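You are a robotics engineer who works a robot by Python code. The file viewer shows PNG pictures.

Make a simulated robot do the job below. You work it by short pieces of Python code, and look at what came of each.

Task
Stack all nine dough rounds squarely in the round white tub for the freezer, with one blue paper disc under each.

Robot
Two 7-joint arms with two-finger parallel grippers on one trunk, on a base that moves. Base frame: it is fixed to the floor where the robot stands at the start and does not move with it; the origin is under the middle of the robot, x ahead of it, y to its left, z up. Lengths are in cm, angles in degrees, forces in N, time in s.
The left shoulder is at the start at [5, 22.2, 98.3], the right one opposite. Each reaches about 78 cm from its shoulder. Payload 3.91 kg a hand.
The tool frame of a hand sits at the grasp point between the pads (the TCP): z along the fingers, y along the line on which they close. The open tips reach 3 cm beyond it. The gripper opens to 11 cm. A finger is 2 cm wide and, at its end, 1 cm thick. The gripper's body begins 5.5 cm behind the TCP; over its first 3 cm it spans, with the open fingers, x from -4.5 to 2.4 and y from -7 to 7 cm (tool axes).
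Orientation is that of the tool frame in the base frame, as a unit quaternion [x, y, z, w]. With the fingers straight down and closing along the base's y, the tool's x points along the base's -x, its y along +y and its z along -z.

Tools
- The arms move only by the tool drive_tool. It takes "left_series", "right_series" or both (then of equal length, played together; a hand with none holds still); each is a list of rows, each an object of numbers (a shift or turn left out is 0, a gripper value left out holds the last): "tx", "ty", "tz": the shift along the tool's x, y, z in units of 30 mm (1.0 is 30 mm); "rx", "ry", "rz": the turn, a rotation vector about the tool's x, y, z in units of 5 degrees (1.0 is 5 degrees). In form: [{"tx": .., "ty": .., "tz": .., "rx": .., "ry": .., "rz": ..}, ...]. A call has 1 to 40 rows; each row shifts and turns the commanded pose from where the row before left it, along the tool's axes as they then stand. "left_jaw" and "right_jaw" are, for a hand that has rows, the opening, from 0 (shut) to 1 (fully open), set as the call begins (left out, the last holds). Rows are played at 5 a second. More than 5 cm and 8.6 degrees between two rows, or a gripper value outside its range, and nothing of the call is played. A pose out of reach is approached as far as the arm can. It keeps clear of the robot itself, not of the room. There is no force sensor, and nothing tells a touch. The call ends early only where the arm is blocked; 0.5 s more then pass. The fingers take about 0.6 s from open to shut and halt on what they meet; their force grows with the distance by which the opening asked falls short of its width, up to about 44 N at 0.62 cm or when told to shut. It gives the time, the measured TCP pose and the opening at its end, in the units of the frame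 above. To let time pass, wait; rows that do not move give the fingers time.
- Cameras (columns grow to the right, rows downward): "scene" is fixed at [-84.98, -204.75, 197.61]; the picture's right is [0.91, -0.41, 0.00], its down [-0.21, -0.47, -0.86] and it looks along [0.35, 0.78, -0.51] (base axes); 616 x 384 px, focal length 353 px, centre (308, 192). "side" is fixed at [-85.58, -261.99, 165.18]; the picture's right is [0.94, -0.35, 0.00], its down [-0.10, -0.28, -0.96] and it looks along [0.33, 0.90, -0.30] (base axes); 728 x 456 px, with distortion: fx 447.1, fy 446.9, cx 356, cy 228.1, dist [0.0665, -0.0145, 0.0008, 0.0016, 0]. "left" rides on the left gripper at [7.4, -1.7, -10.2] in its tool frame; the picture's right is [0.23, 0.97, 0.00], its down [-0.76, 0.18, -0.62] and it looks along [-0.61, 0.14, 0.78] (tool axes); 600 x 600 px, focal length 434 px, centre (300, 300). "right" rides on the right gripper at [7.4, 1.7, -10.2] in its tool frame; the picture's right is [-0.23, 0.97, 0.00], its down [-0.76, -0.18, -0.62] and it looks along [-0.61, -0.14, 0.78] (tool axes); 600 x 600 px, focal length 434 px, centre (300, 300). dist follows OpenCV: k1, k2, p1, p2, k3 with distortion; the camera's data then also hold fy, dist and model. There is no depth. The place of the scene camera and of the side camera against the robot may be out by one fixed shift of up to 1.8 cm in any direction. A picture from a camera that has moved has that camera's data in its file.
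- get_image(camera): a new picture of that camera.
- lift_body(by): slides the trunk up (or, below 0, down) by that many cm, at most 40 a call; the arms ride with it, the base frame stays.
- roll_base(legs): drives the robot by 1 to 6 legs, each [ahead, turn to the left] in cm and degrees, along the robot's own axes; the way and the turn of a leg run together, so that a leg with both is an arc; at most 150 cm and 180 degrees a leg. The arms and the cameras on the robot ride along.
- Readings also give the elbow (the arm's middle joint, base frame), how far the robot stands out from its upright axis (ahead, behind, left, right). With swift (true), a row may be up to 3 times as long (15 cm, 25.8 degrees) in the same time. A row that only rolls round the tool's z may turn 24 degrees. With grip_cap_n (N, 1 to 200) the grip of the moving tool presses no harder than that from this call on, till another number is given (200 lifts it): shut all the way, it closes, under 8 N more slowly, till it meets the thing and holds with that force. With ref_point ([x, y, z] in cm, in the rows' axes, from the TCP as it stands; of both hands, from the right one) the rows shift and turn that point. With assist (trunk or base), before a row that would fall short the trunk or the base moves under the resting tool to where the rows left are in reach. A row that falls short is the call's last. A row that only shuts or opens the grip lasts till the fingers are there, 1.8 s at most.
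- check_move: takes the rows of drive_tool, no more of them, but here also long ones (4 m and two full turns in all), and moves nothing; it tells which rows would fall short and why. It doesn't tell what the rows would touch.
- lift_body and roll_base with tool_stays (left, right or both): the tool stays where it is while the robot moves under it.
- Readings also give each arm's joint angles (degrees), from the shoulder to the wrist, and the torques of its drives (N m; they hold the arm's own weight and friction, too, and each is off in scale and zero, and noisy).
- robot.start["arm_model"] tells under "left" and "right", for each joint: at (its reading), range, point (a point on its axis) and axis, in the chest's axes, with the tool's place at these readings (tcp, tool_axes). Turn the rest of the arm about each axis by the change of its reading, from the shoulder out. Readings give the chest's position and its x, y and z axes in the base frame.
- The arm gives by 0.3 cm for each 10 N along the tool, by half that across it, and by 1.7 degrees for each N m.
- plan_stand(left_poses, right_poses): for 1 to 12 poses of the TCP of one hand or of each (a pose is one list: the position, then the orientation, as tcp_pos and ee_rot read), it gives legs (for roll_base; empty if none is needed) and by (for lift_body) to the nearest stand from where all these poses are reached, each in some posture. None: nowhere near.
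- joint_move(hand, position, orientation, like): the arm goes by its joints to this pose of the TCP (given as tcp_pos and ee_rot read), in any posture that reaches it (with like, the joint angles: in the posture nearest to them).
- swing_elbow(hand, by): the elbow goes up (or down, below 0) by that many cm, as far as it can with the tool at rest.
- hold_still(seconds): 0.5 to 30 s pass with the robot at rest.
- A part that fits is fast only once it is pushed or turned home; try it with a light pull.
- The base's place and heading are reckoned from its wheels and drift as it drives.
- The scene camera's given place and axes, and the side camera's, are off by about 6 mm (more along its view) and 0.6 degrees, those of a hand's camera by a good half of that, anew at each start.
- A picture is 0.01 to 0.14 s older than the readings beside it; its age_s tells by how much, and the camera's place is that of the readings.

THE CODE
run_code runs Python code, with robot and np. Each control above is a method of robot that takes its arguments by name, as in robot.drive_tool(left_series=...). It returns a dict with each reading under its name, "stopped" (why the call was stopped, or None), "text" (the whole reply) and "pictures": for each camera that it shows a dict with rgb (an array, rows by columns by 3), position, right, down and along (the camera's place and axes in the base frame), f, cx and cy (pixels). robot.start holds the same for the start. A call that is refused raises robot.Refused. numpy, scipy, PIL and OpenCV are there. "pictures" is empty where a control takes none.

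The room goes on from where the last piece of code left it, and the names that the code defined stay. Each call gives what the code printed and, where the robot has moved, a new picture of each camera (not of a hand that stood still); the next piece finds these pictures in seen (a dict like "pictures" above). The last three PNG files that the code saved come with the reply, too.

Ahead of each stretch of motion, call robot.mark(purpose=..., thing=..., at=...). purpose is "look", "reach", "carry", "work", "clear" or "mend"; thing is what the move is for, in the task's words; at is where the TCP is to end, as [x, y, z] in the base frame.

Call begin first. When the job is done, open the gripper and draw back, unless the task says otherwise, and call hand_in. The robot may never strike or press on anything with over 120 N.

Request:
begin()

```text
The code runs in /workdir/runs/start0.
time_s: 0.0
left_tcp_pos: [49.18, 21.57, 101.09]
left_ee_rot: [0.0, 1.0, 0.0, 0.0]
left_width: 11.01
left_joint angles: [110.4, 34.9, -80.0, 73.6, 101.0, -115.2, 42.6]
left_joint torques: [9.01, -1.13, 5.24, -0.13, 0.05, -0.03, 0.0]
left_elbow: [28.82, 37.41, 107.25]
right_tcp_pos: [51.96, -20.57, 95.31]
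right_ee_rot: [0.0, 1.0, 0.0, 0.0]
right_width: 11.02
right_joint angles: [96.9, 31.8, -69.1, 72.5, 88.2, -115.2, 41.3]
right_joint torques: [13.81, -0.6, 5.16, 0.19, 0.02, 0.05, -0.02]
right_elbow: [30.83, -36.15, 102.41]
trunk travel left (down, up): [-22.5, 25.7]
robot x, y, heading: [0.06, 0.47, -0.0]
stands out: [56.7, 29.3, 44.4, 43.5]
chest position: [-0.04, 0.03, 98.31]
chest axes: [[1.0, 0.0, 0.0], [0.0, 1.0, 0.0], [0.0, 0.0, 1.0]]
at 0 s; pictures: scene, right, left, side
```

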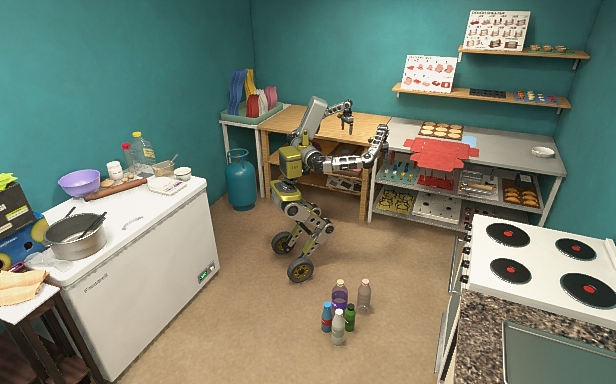

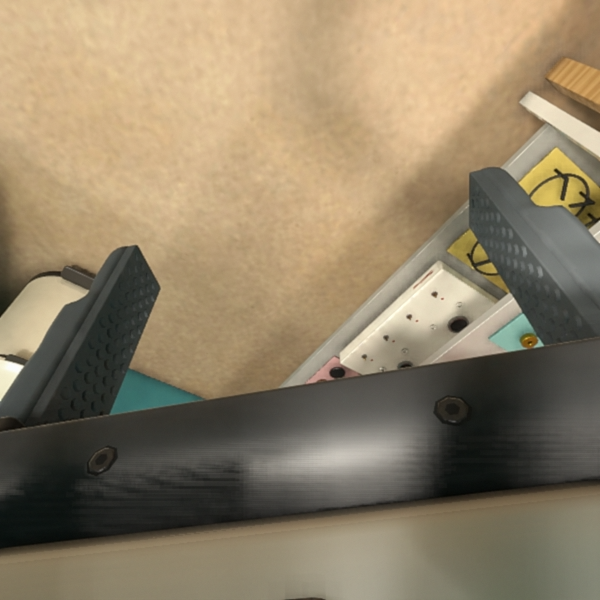

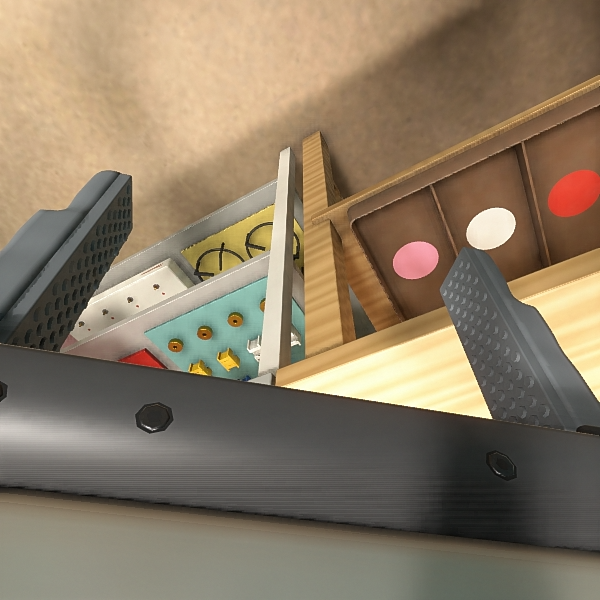

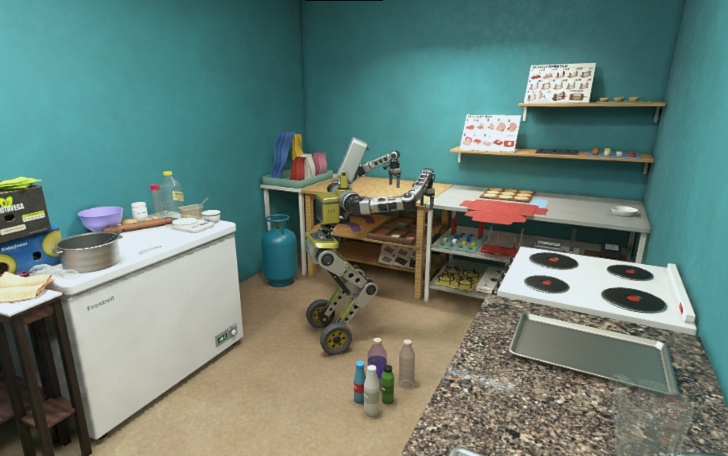

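```python
from PIL import Image
import cv2, json
print(robot.start.keys())
print(robot.start['text'])
for k,v in robot.start['pictures'].items():
    print(k,{a:b for a,b in v.items() if a!='rgb'})
def crop(pic,box,s,name):
    im=Image.fromarray(pic['rgb']).crop(box)
    im=im.resize((int(im.width*s),int(im.height*s)),Image.LANCZOS); im.save(name)
P=robot.start['pictures']
crop(P['scene'],(370,90,580,230),6,'a.png')
crop(P['side'],(420,160,670,300),5,'b.png')
print(robot.start['arm_model'])
print([m for m in dir(robot) if not m.startswith('_')])
```

```text
dict_keys(['stopped', 'text', 'time_s', 'left_tcp_pos', 'left_ee_rot', 'left_width', 'left_joint angles', 'left_joint torques', 'left_elbow', 'right_tcp_pos', 'right_ee_rot', 'right_width', 'right_joint angles', 'right_joint torques', 'right_elbow', 'trunk travel left (down, up)', 'robot x, y, heading', 'stands out', 'chest position', 'chest axes', 'pictures', 'arm_model'])
time_s: 0.0
left_tcp_pos: [49.18, 21.57, 101.09]
left_ee_rot: [0.0, 1.0, 0.0, 0.0]
left_width: 11.01
left_joint angles: [110.4, 34.9, -80.0, 73.6, 101.0, -115.2, 42.6]
left_joint torques: [9.01, -1.13, 5.24, -0.13, 0.05, -0.03, 0.0]
left_elbow: [28.82, 37.41, 107.25]
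right_tcp_pos: [51.96, -20.57, 95.31]
right_ee_rot: [0.0, 1.0, 0.0, 0.0]
right_width: 11.02
right_joint angles: [96.9, 31.8, -69.1, 72.5, 88.2, -115.2, 41.3]
right_joint torques: [13.81, -0.6, 5.16, 0.19, 0.02, 0.05, -0.02]
right_elbow: [30.83, -36.15, 102.41]
trunk travel left (down, up): [-22.5, 25.7]
robot x, y, heading: [0.06, 0.47, -0.0]
stands out: [56.7, 29.3, 44.4, 43.5]
chest position: [-0.04, 0.03, 98.31]
chest axes: [[1.0, 0.0, 0.0], [0.0, 1.0, 0.0], [0.0, 0.0, 1.0]]
scene {'position': array([ -84.98, -204.75,  197.61]), 'right': array([ 0.9118, -0.4107,  0.    ]), 'down': array([-0.2095, -0.4652, -0.86  ]), 'along': array([ 0.3532,  0.7842, -0.5102]), 'f': 352.8, 'cx': 308.0, 'cy': 192.0, 'age_s': 0.088}
right {'position': array([ 44.5 , -18.83, 105.57]), 'right': array([ 0.2273,  0.9738, -0.001 ]), 'down': array([ 0.7605, -0.1768,  0.6248]), 'along': array([ 0.6082, -0.1428, -0.7808]), 'f': 434.0, 'cx': 300.0, 'cy': 300.0, 'age_s': 0.051}
left {'position': array([ 41.72,  19.88, 111.4 ]), 'right': array([-2.280e-01,  9.737e-01, -7.000e-04]), 'down': array([0.7615, 0.1788, 0.6229]), 'along': array([ 0.6067,  0.1415, -0.7823]), 'f': 434.0, 'cx': 300.0, 'cy': 300.0, 'age_s': 0.045}
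side {'position': array([ -85.58, -261.99,  165.18]), 'right': array([ 0.9379, -0.3468,  0.    ]), 'down': array([-0.1027, -0.2777, -0.9552]), 'along': array([ 0.3312,  0.8959, -0.296 ]), 'f': 447.1, 'cx': 356.0, 'cy': 228.1, 'fy': 446.9, 'dist': array([ 0.0665, -0.0145,  0.0008,  0.0016,  0.    ]), 'model': 'radial', 'age_s': 0.064}
{'left': {'at': [110.4, 34.93, -80.02, 73.57, 101.0, -115.17, 42.63], 'range': [[-66.0, 170.0], [-23.0, 147.0], [-147.0, 147.0], [2.0, 144.0], [-164.0, 164.0], [-115.0, 115.0], [-172.0, 172.0]], 'point': [[5.0, 15.78, 0.0], [5.0, 22.22, 0.0], [11.86, 27.34, 2.55], [28.8, 37.65, 9.22], [36.15, 33.56, 13.49], [49.21, 21.56, 21.81], [49.2, 21.56, 16.31]], 'axis': [[0.0, -1.0, 0.0], [-0.3486, 0.0, 0.9373], [-0.7684, -0.5726, -0.2858], [0.4363, -0.142, -0.8885], [-0.6664, 0.6125, -0.4252], [-0.6768, -0.7362, 0.0002], [0.0002, 0.0, 1.0]], 'slides': [False, False, False, False, False, False, False], 'tcp': [49.2, 21.56, 2.81], 'tool_axes': [[-1.0, -0.0006, 0.0002], [-0.0006, 1.0, 0.0], [-0.0002, 0.0, -1.0]]}, 'right': {'at': [96.88, 31.79, -69.07, 72.47, 88.23, -115.17, 41.33], 'range': [[-66.0, 170.0], [-23.0, 147.0], [-147.0, 147.0], [2.0, 144.0], [-164.0, 164.0], [-115.0, 115.0], [-172.0, 172.0]], 'point': [[5.0, -15.78, 0.0], [5.0, -22.22, 0.0], [12.53, -26.93, 0.91], [31.0, -36.31, 3.86], [38.6, -32.28, 7.72], [51.91, -20.56, 16.05], [51.91, -20.57, 10.55]], 'axis': [[0.0, -1.0, 0.0], [0.1198, 0.0, -0.9928], [0.8439, -0.5268, 0.1018], [-0.2987, -0.3037, 0.9047], [0.6792, 0.5983, 0.4251], [0.6609, -0.7505, 0.0004], [0.0002, -0.0004, -1.0]], 'slides': [False, False, False, False, False, False, False], 'tcp': [51.91, -20.57, -2.95], 'tool_axes': [[-1.0, -0.0007, -0.0002], [-0.0007, 1.0, -0.0004], [0.0002, -0.0004, -1.0]]}}
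['Refused', 'start']
at 0 s; pictures: a.png, b.png
```

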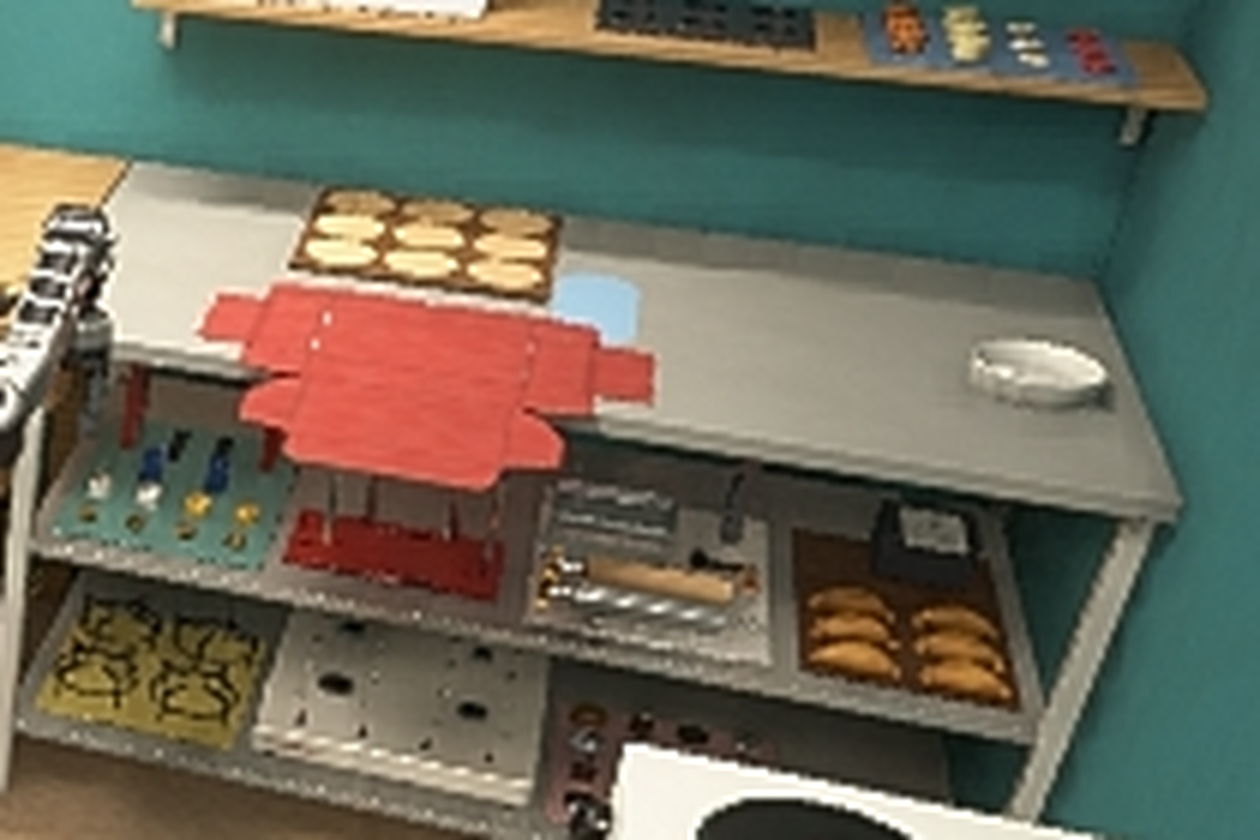

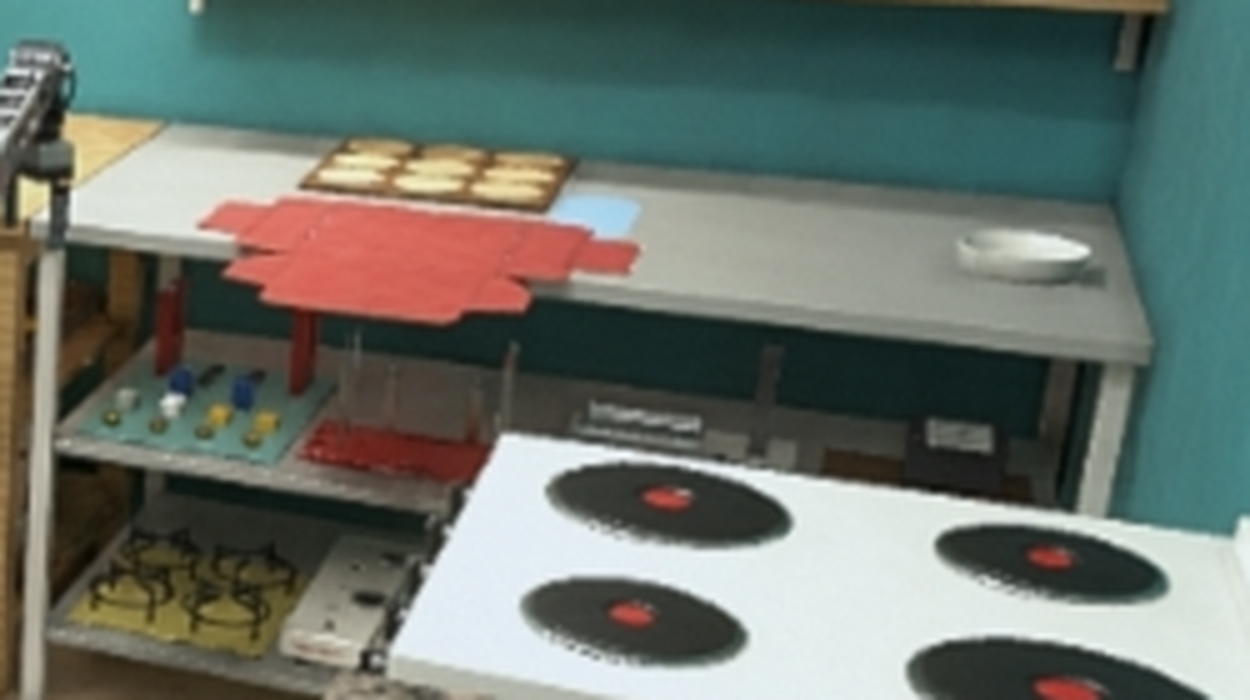

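```python
crop(P['side'],(450,50,620,160),8,'a.png')
crop(P['scene'],(395,0,545,100),8,'b.png')
crop(P['side'],(60,160,250,260),7,'c.png')
```

```text
at 0 s; pictures: a.png, b.png, c.png
```

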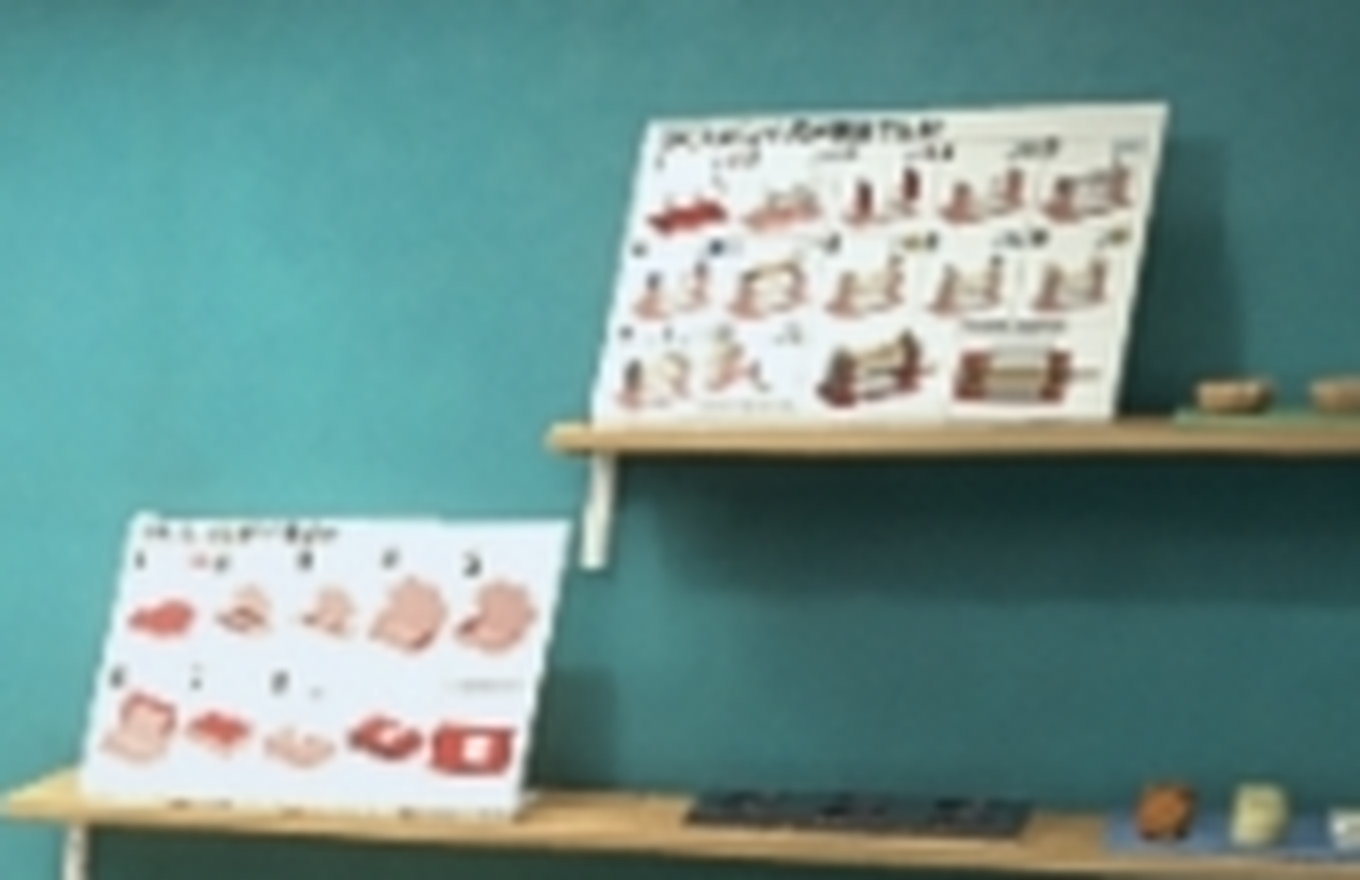

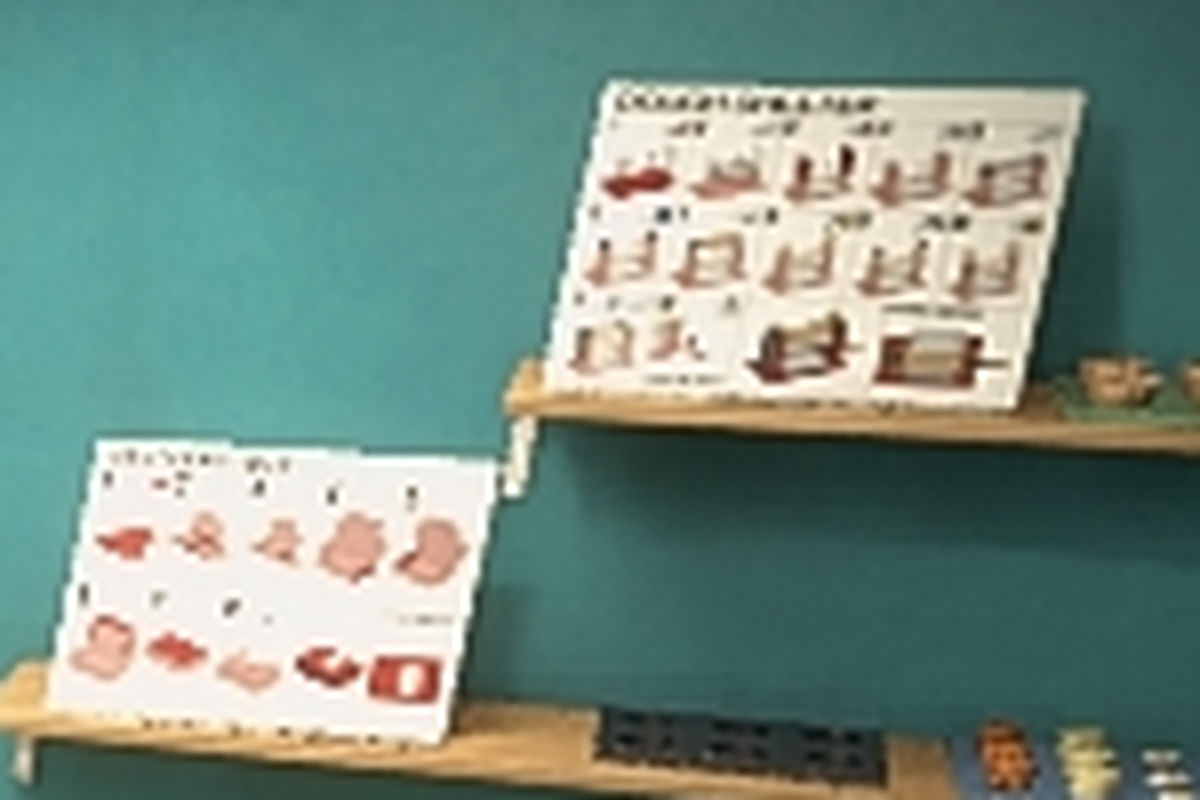

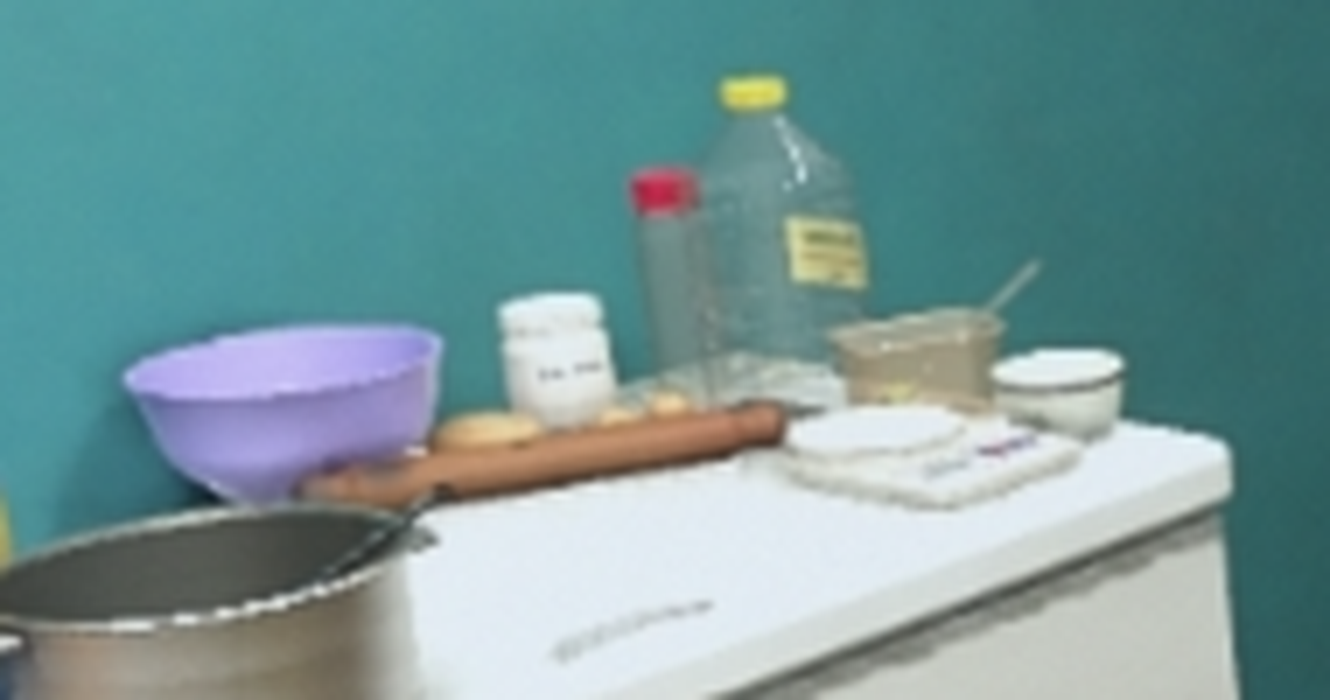

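```python
def ray(pic,u,v):
    if 'dist' in pic:
        K=np.array([[pic['f'],0,pic['cx']],[0,pic['fy'],pic['cy']],[0,0,1]])
        x,y=cv2.undistortPoints(np.array([[[u,v]]],float),K,np.array(pic['dist']))[0,0]
    else:
        x=(u-pic['cx'])/pic['f']; y=(v-pic['cy'])/pic['f']
    d=x*np.array(pic['right'])+y*np.array(pic['down'])+np.array(pic['along'])
    return np.array(pic['position'],float),d/np.linalg.norm(d)
def onz(pic,u,v,z):
    o,d=ray(pic,u,v); return o+d*(z-o[2])/d[2]
def tri(obs):
    A=np.zeros((3,3));b=np.zeros(3);R=[]
    for pic,u,v in obs:
        o,d=ray(pic,u,v);M=np.eye(3)-np.outer(d,d);A+=M;b+=M@o;R.append((o,M))
    p=np.linalg.solve(A,b)
    return p,[round(float(np.linalg.norm(M@(p-o))),2) for o,M in R]
def proj(pic,p):
    q=np.array(p,float)-pic['position']; x,y,z=q@pic['right'],q@pic['down'],q@pic['along']
    if 'dist' in pic:
        K=np.array([[pic['f'],0,pic['cx']],[0,pic['fy'],pic['cy']],[0,0,1]])
        return cv2.projectPoints(np.array([[x,y,z]]),np.zeros(3),np.zeros(3),K,np.array(pic['dist']))[0][0,0]
    return np.array([pic['cx']+pic['f']*x/z,pic['cy']+pic['f']*y/z])
np.set_printoptions(precision=2,suppress=True,linewidth=150)
sc=lambda x,y:(P['scene'],370+x/6,90+y/6)
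sd=lambda x,y:(P['side'],420+x/5,160+y/5)
pts={'tab_fr':((1180,500),(1152,343)),'tab_br':((1093,280),(1113,203)),'tab_bl':((133,160),(168,123)),
'tray_fl':((290,268),(299,188)),'tray_fr':((548,302),(546,211)),'tray_br':((563,215),(579,158)),'tray_bl':((322,186),(346,139)),
'tub':((1038,362),(1023,245)),'disc':((596,292),(598,206)),'red_f1':((492,488),(450,325)),'red_f2':((285,455),(262,298)),'red_r':((655,402),(634,273)),'red_l':((198,335),(198,225)),
'shelf_r':((1205,92),(1168,0))}
for k,(a,b) in pts.items():
    print(k,*tri([sc(*a),sd(*b)]))
```

```text
tab_fr [161.47 -83.53  86.62] [0.11, 0.11]
tab_br [211.36 -37.91  88.37] [0.12, 0.12]
tab_bl [119.5   56.57  88.86] [0.25, 0.25]
tray_fl [113.24  11.04  88.24] [0.16, 0.16]
tray_fr [137.33 -12.68  88.05] [0.07, 0.07]
tray_br [162.78  10.24  88.89] [0.01, 0.01]
tray_bl [138.37  34.47  89.03] [0.14, 0.14]
tub [172.62 -56.81  90.68] [0.09, 0.09]
disc [146.75 -12.1   87.76] [0.03, 0.03]
red_f1 [ 92.76 -49.24  86.4 ] [0.39, 0.39]
red_f2 [ 76.83 -33.16  86.8 ] [0.02, 0.02]
red_r [127.34 -40.62  87.11] [0.0, 0.0]
red_l [87.23 -2.61 88.13] [0.11, 0.11]
shelf_r [197.94 -50.   119.45] [0.15, 0.15]
at 0 s; pictures: none, as the robot has not moved
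```

```python
TH=np.radians(44.2)
eU=np.array([np.cos(TH),np.sin(TH),0]); eV=np.array([-np.sin(TH),np.cos(TH),0]); eZ=np.array([0,0,1.])
def W(u,v,z): return u*eU+v*eV+z*eZ
def UV(p): p=np.array(p,float); return np.array([p@eU,p@eV,p[2]])
def projN(pic,pts):
    q=pts-pic['position']; c=np.stack([q@pic['right'],q@pic['down'],q@pic['along']],-1)
    x=c[...,0]/c[...,2]; y=c[...,1]/c[...,2]
    if 'dist' in pic:
        k1,k2,p1,p2,k3=pic['dist']; r2=x*x+y*y; f=1+k1*r2+k2*r2*r2
        x,y=x*f+2*p1*x*y+p2*(r2+2*x*x), y*f+p1*(r2+2*y*y)+2*p2*x*y
        u,v=pic['cx']+pic['f']*x,pic['cy']+pic['fy']*y
    else: u,v=pic['cx']+pic['f']*x,pic['cy']+pic['f']*y
    u=np.where(c[...,2]>0,u,-1e4)
    return u,v
def ortho(pic,z,u0,u1,v0,v1,s,name=None,grid=10,off=(-0.5,-0.5)):
    # up = +U, left = +V
    us=u1-(np.arange(int((u1-u0)*s))+.5)/s; vs=v1-(np.arange(int((v1-v0)*s))+.5)/s
    pts=us[:,None,None]*eU+vs[None,:,None]*eV+z*eZ
    a,b=projN(pic,pts)
    im=cv2.remap(pic['rgb'],(a+off[0]).astype('f4'),(b+off[1]).astype('f4'),cv2.INTER_CUBIC)
    im=np.ascontiguousarray(im)
    if grid:
        ov=im.copy()
        for u in np.arange(np.ceil(u0/grid)*grid,u1,grid):
            y=int((u1-u)*s); cv2.line(ov,(0,y),(im.shape[1],y),(0,255,255),1); cv2.putText(im,'%g'%u,(2,y-2),0,.4,(255,255,0),1);cv2.putText(ov,'%g'%u,(2,y-2),0,.4,(255,255,0),1)
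        for v in np.arange(np.ceil(v0/grid)*grid,v1,grid):
            x=int((v1-v)*s); cv2.line(ov,(x,0),(x,im.shape[0]),(0,255,255),1); cv2.putText(im,'%g'%v,(x+2,12),0,.4,(255,255,0),1);cv2.putText(ov,'%g'%v,(x+2,12),0,.4,(255,255,0),1)
        im=cv2.addWeighted(im,.7,ov,.3,0)
    if name: Image.fromarray(im).save(name)
    return im
ortho(P['scene'],88,-40,135,-200,-20,6,'a.png')
ortho(P['side'],88,-40,135,-200,-20,6,'b.png')
ortho(P['scene'],0,-150,135,-220,80,3.5,'c.png',grid=20)
```

```text
at 0 s; pictures: a.png, b.png, c.png
```

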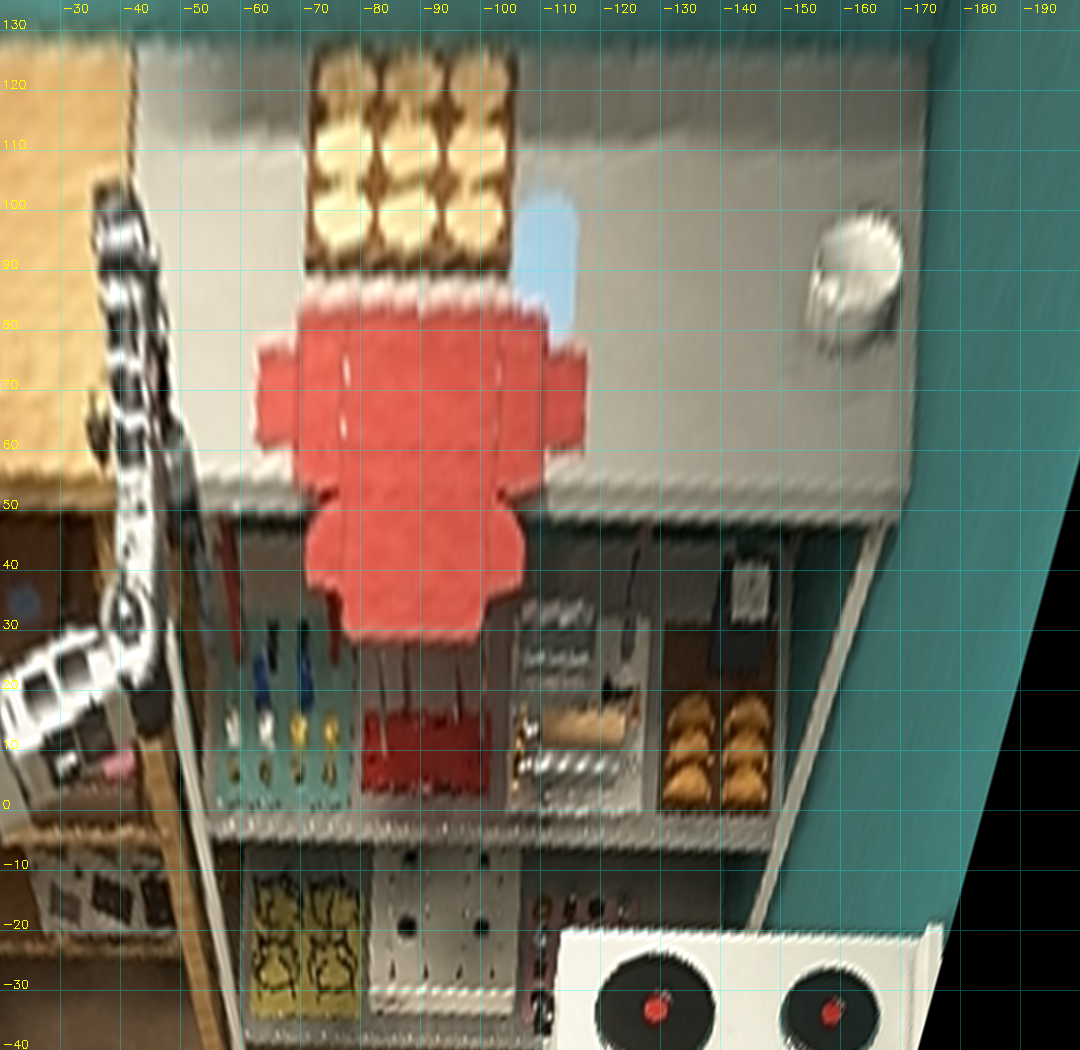

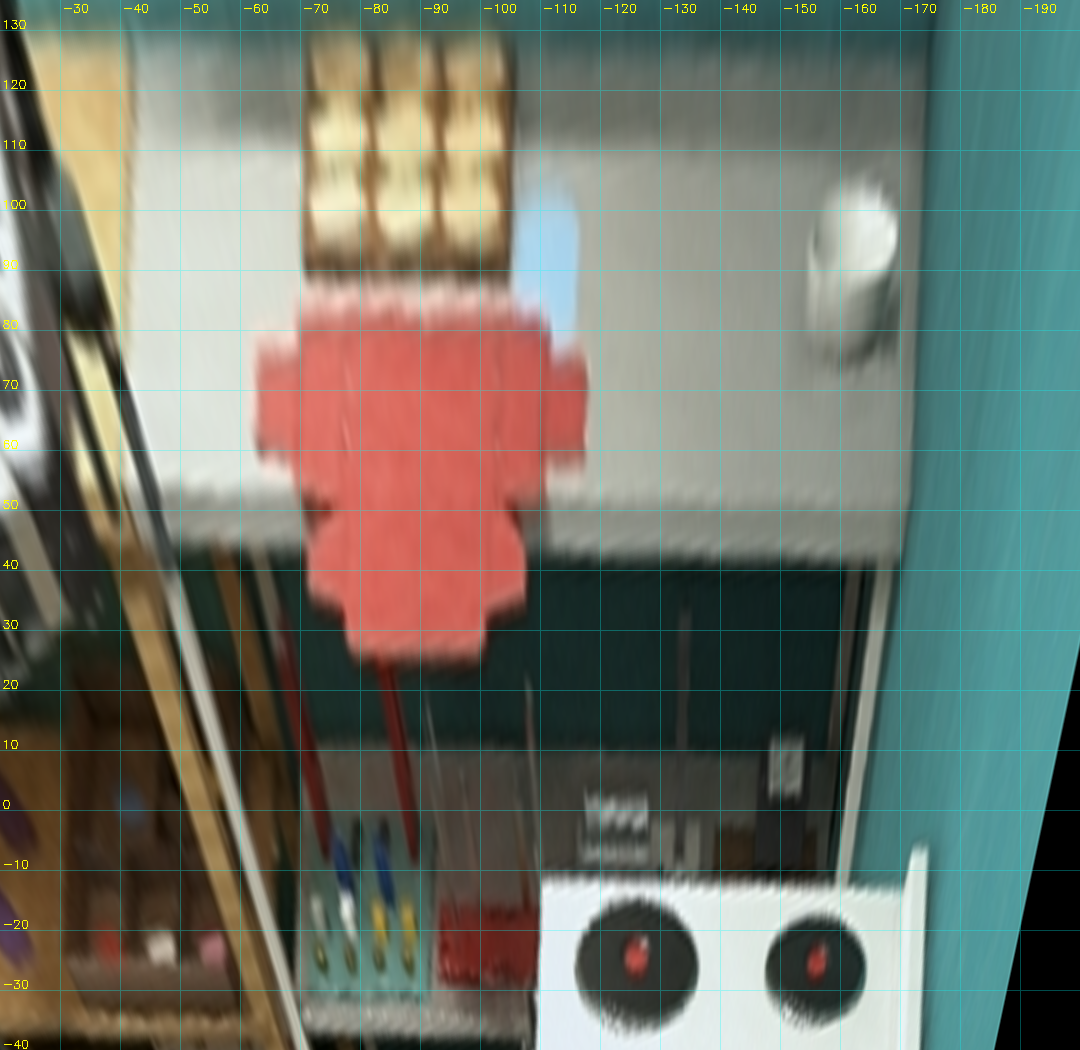

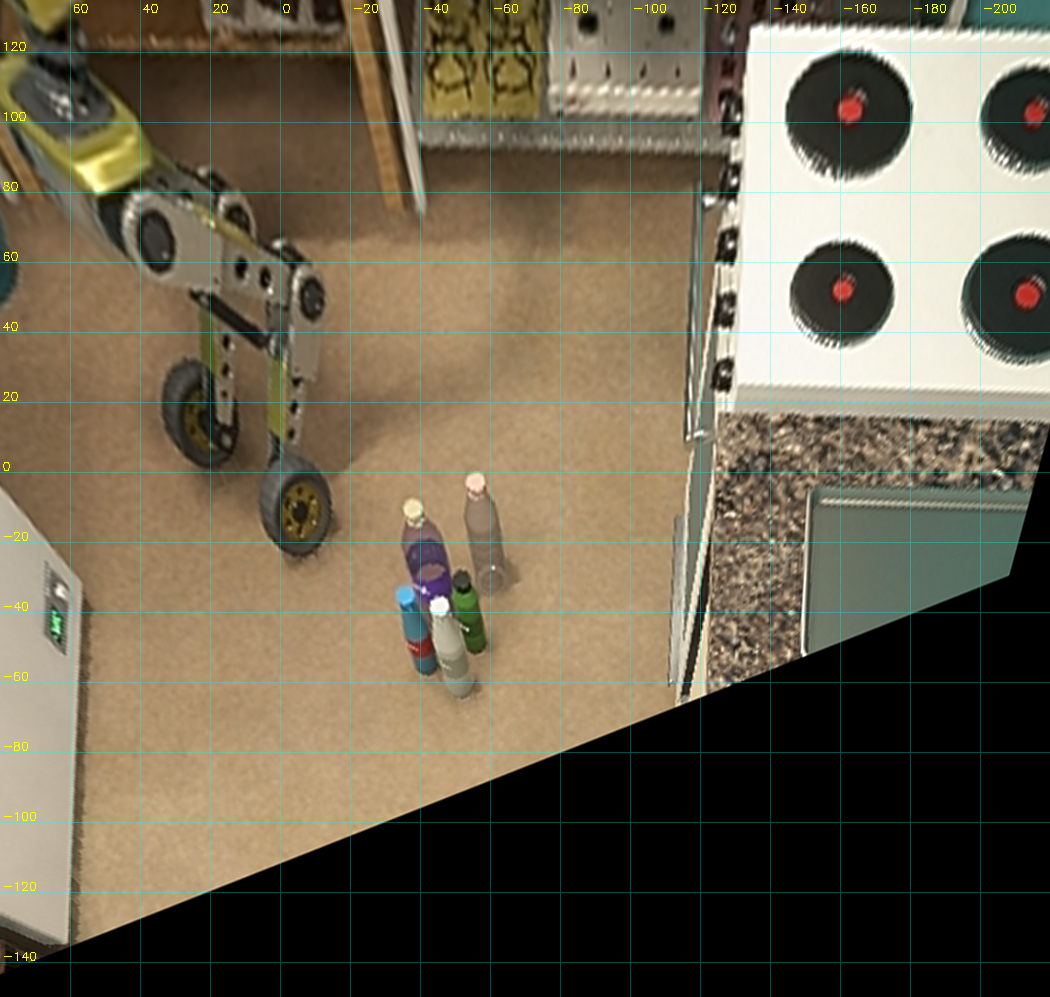

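```python
print('foot L',UV(onz(P['left'],287,149,0)),'foot R',UV(onz(P['right'],524,97,0)))
p,e=tri([(P['left'],287,149),(P['right'],524,97)]);print(UV(p),e)
p,e=tri([(P['left'],311,133),(P['right'],556,68)]);print(UV(p),e)
crop(P['scene'],(250,80,410,290),6,'a.png')
crop(P['side'],(290,130,460,360),5.5,'b.png')
crop(P['left'],(200,100,450,420),4,'c.png')
for c in ('scene','side'):
    for k in ('left_tcp_pos','right_tcp_pos','left_elbow','right_elbow'):
        print(c,k,proj(P[c],robot.start[k]))
```

```text
foot L [ 75.53 -37.93   0.  ] foot R [ 75.18 -38.68   0.  ]
[ 76.27 -38.48  -2.23] [0.12, 0.12]
[ 75.3  -30.81   1.05] [0.48, 0.48]
scene left_tcp_pos [345.81 127.15]
scene right_tcp_pos [378.88 154.  ]
scene left_elbow [313.5  116.91]
scene right_elbow [365.85 158.86]
side left_tcp_pos [395.55 183.92]
side right_tcp_pos [427.83 205.24]
side left_elbow [360.81 173.37]
side right_elbow [409.27 202.73]
at 0 s; pictures: a.png, b.png, c.png
```

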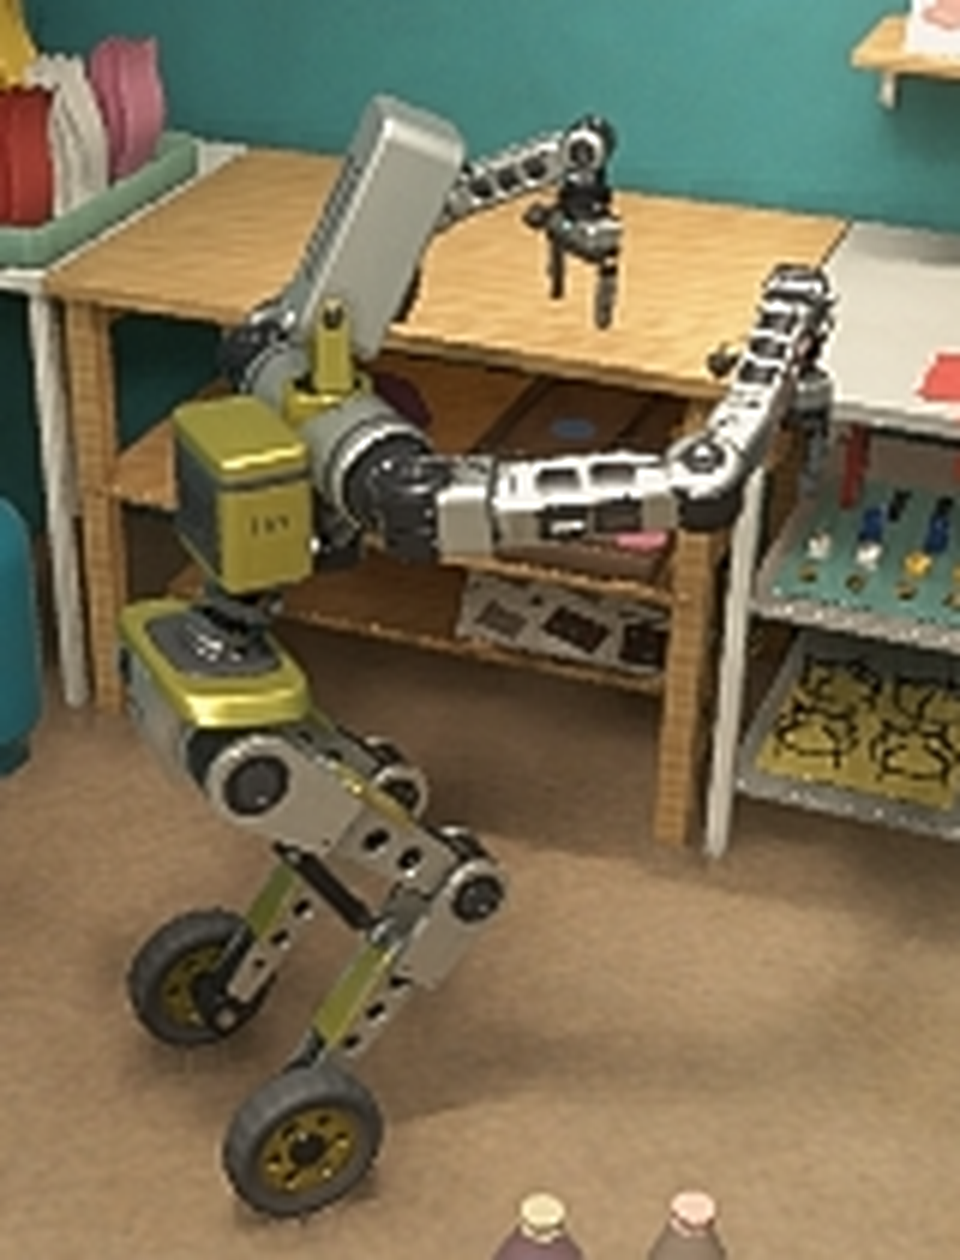

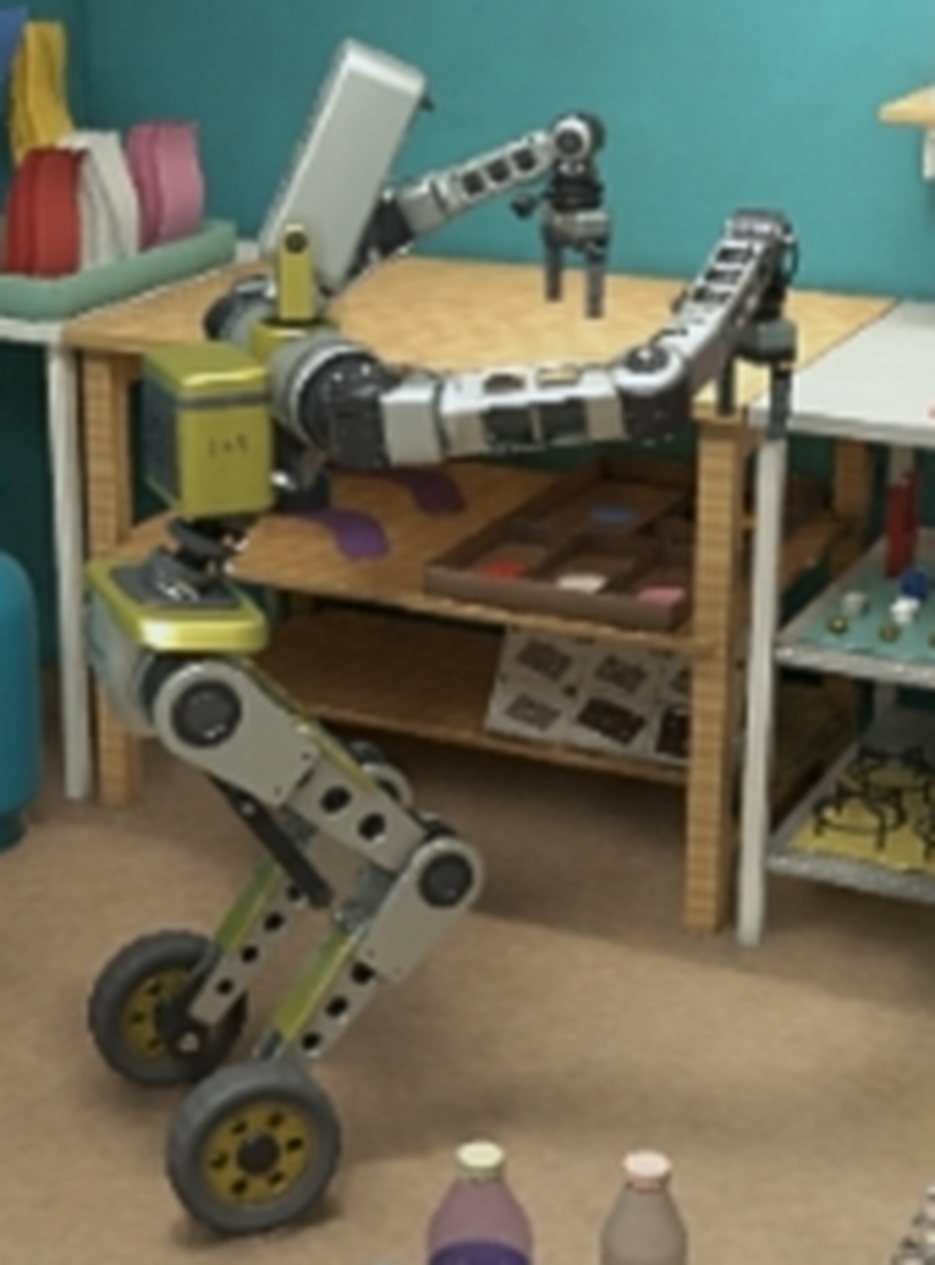

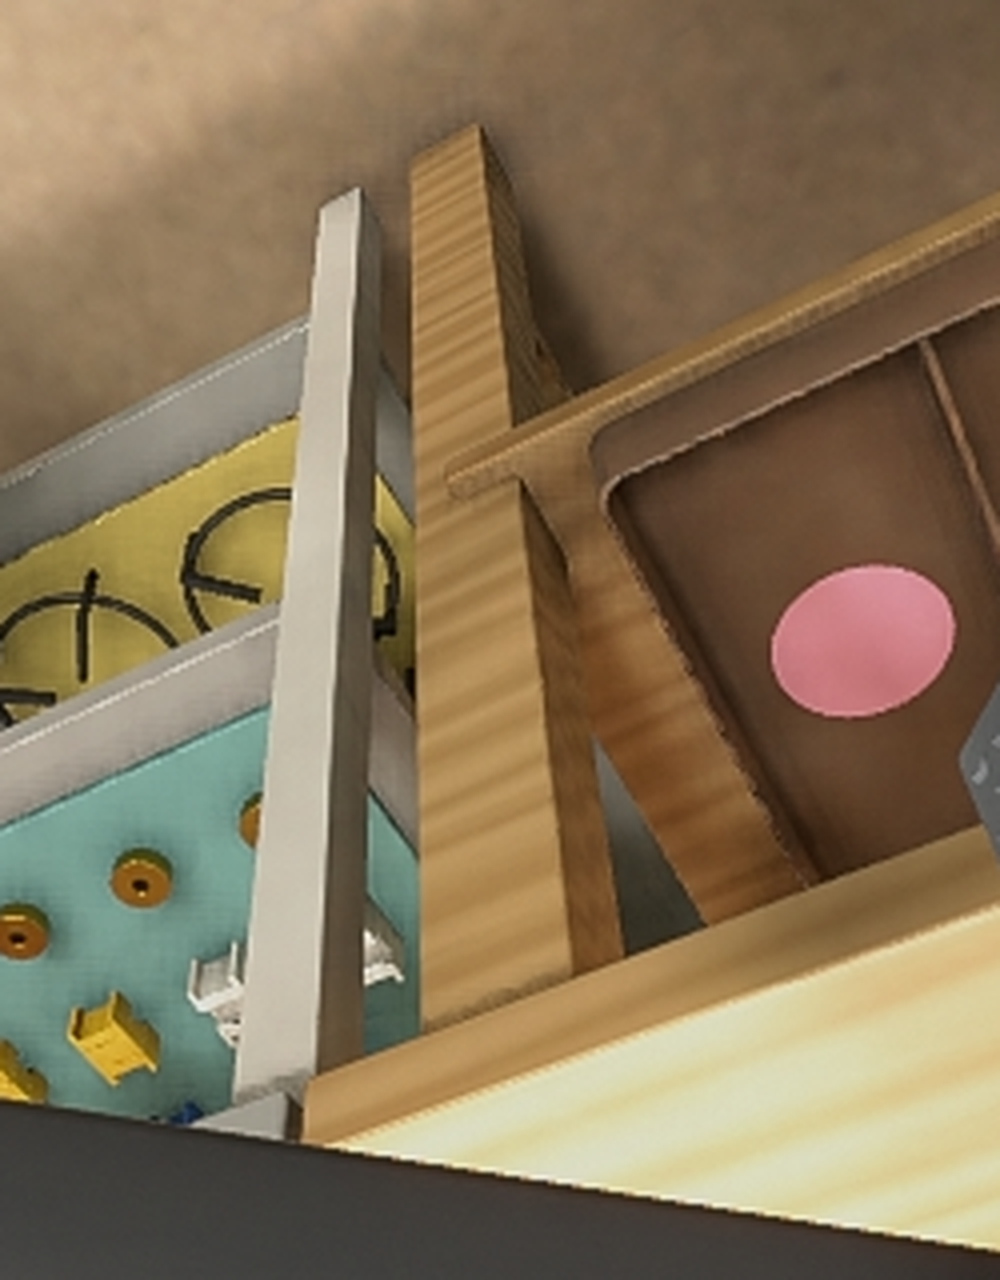

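```python
from scipy.optimize import least_squares
from scipy.spatial.transform import Rotation as Rot
def adj(pic,x):
    q=dict(pic);R=Rot.from_rotvec(np.radians(x[3:6])).as_matrix()
    q['position']=pic['position']+x[:3]
    for k in('right','down','along'): q[k]=R@pic[k]
    return q
A=lambda x,y:(250+x/6,80+y/6); B=lambda x,y:(290+x/5.5,130+y/5.5)
A2=lambda x,y:(370+x/6,90+y/6); B2=lambda x,y:(420+x/5,160+y/5)
known=[([49.18,27.5,98.1],A(557,297),B(553,301)),([49.18,15.6,98.1],A(603,326),B(595,317)),
([51.96,-26.6,92.3],A(815,487),B(777,437)),(W(75.4,-38.3,0),A(715,858),B(749,945)),(W(75.7,-31,0),A(670,843),B(706,935))]
floor=[(A(108,712),B(117,803)),(A(77,705),B(78,797))]
top=[(A2(*a),B2(*b)) for k,(a,b) in pts.items() if k not in('tub','disc','shelf_r')]
topn=[k for k in pts if k not in('tub','disc','shelf_r')]
free=[(A(307,1152),B(258,1153)),(A(478,893),B(444,876)),(A(252,785),B(200,712)),(A(543,1210),B(481,1156)),(A(692,1206),B(648,1164))]
def unpack(x): return adj(P['scene'],np.r_[x[0:3]+x[12:15],x[3:6]]),adj(P['side'],np.r_[x[6:9]+x[12:15],x[9:12]])
def res(x):
    c1,c2=unpack(x);r=list(x[:12]/0.6)+list(x[12:15]/1.0)
    for p,a,b in known: r+=list((proj(c1,p)-a)/.6)+list((proj(c2,p)-b)/.6)
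    i=16
    for a,b in floor:
        p=[x[i],x[i+1],0];i+=2; r+=list((proj(c1,p)-a)/.6)+list((proj(c2,p)-b)/.6)
    for a,b in top:
        p=[x[i],x[i+1],x[15]];i+=2; r+=list((proj(c1,p)-a)/.5)+list((proj(c2,p)-b)/.5)
    for a,b in free:
        p=x[i:i+3];i+=3; r+=list((proj(c1,p)-a)/.5)+list((proj(c2,p)-b)/.5)
    return np.array(r)
x0=[0]*15+[82]
for a,b in floor:x0+=list(onz(P['scene'],*a,0)[:2])
for a,b in top:x0+=list(onz(P['scene'],*a,82)[:2])
for a,b in free:x0+=list(tri([(P['scene'],*a),(P['side'],*b)])[0])
s=least_squares(res,np.array(x0,float));x=s.x;print(x[:16],np.sqrt(np.mean(s.fun**2)))
print(s.fun[15:43])
CX=x.copy();c1,c2=unpack(x)
for i,k in enumerate(topn): print(k,UV([x[20+2*i],x[21+2*i],x[15]]))
print(x[20+2*len(top):].reshape(-1,3))
# top of the steel table from the left camera, above the leg
for (u,v) in[(200+305/4,100+1143/4),(200+315/4,100+1078/4),(200+277/4,100+1088/4)]:
  for z in (76,78,80,82): print((u,v),z,UV(onz(P['left'],u,v,z)))
```

```text
[-0.14 -0.06 -0.28  0.55  0.35 -0.    0.17  0.12  0.1   0.02  0.52 -0.22  0.09  0.16 -0.51 81.46] 0.4181176077820391
[ 0.68 -0.21  0.59 -0.57  0.55 -0.07 -0.2  -0.05 -1.07  1.24  0.55  0.46 -0.09 -0.84  0.1  -0.3   0.13  0.46 -1.27 -0.4   0.76 -0.46 -0.66  0.4
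 -0.29 -0.28  0.24  0.35]
tab_fr [  67.19 -174.37   81.46]
tab_br [ 143.05 -177.81   81.46]
tab_bl [149.6  -38.08  81.46]
tray_fl [107.95 -68.58  81.46]
tray_fr [ 107.   -104.43   81.46]
tray_br [ 146.05 -105.86   81.46]
tray_bl [147.15 -69.12  81.46]
red_f1 [ 42.25 -99.29  81.46]
red_f2 [ 43.76 -75.61  81.46]
red_r [  75.82 -118.06   81.46]
red_l [ 78.09 -59.67  81.46]
[[ -9.92 -21.44  11.75]
 [ 15.68 -16.31  40.14]
 [-14.34 -18.38  65.89]
 [  2.42 -58.21  29.61]
 [ 18.88 -62.84  27.66]]
(276.25, 385.75) 76 [ 78.03 -38.89  76.  ]
(276.25, 385.75) 78 [ 76.09 -37.53  78.  ]
(276.25, 385.75) 80 [ 74.15 -36.17  80.  ]
(276.25, 385.75) 82 [ 72.22 -34.81  82.  ]
(278.75, 369.5) 76 [ 75.71 -37.03  76.  ]
(278.75, 369.5) 78 [ 73.9  -35.78  78.  ]
(278.75, 369.5) 80 [ 72.1  -34.52  80.  ]
(278.75, 369.5) 82 [ 70.29 -33.27  82.  ]
(269.25, 372.0) 76 [ 75.49 -38.25  76.  ]
(269.25, 372.0) 78 [ 73.7  -36.93  78.  ]
(269.25, 372.0) 80 [ 71.9 -35.6  80. ]
(269.25, 372.0) 82 [ 70.11 -34.28  82.  ]
at 0 s; pictures: none, as the robot has not moved
```

```python
TH=np.radians(42.0)
eU=np.array([np.cos(TH),np.sin(TH),0]); eV=np.array([-np.sin(TH),np.cos(TH),0])
ortho(c1,81.2,-20,160,-190,-20,6,'a.png')
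ortho(c2,81.2,-20,160,-190,-20,6,'b.png')
print(UV(tri([(c1,*A2(1038,362)),(c2,*B2(1023,245))])[0]))
for n,a,b in [('shelf r',A2(1205,92),B2(1168,0)),('stove fl',A2(625,745),B2(503,435))]:
    p,e=tri([(c1,*a),(c2,*b)]);print(n,UV(p),e)
p,e=tri([(c1,392.5,89),(c2,450.5,150.5)]);print('shelf l',UV(p),e)
for p in x[20+2*len(top):].reshape(-1,3): print(UV(p))
```

```text
[ 104.37 -159.37   84.65]
shelf r [ 129.15 -172.15  114.5 ] [0.26, 0.26]
stove fl [ -21.03 -112.52   90.53] [0.13, 0.13]
shelf l [129.07 -33.78 114.44] [0.12, 0.12]
[-21.72  -9.3   11.75]
[  0.74 -22.62  40.14]
[-22.95  -4.06  65.89]
[-37.15 -44.88  29.61]
[-28.02 -59.33  27.66]
at 0 s; pictures: a.png, b.png
```

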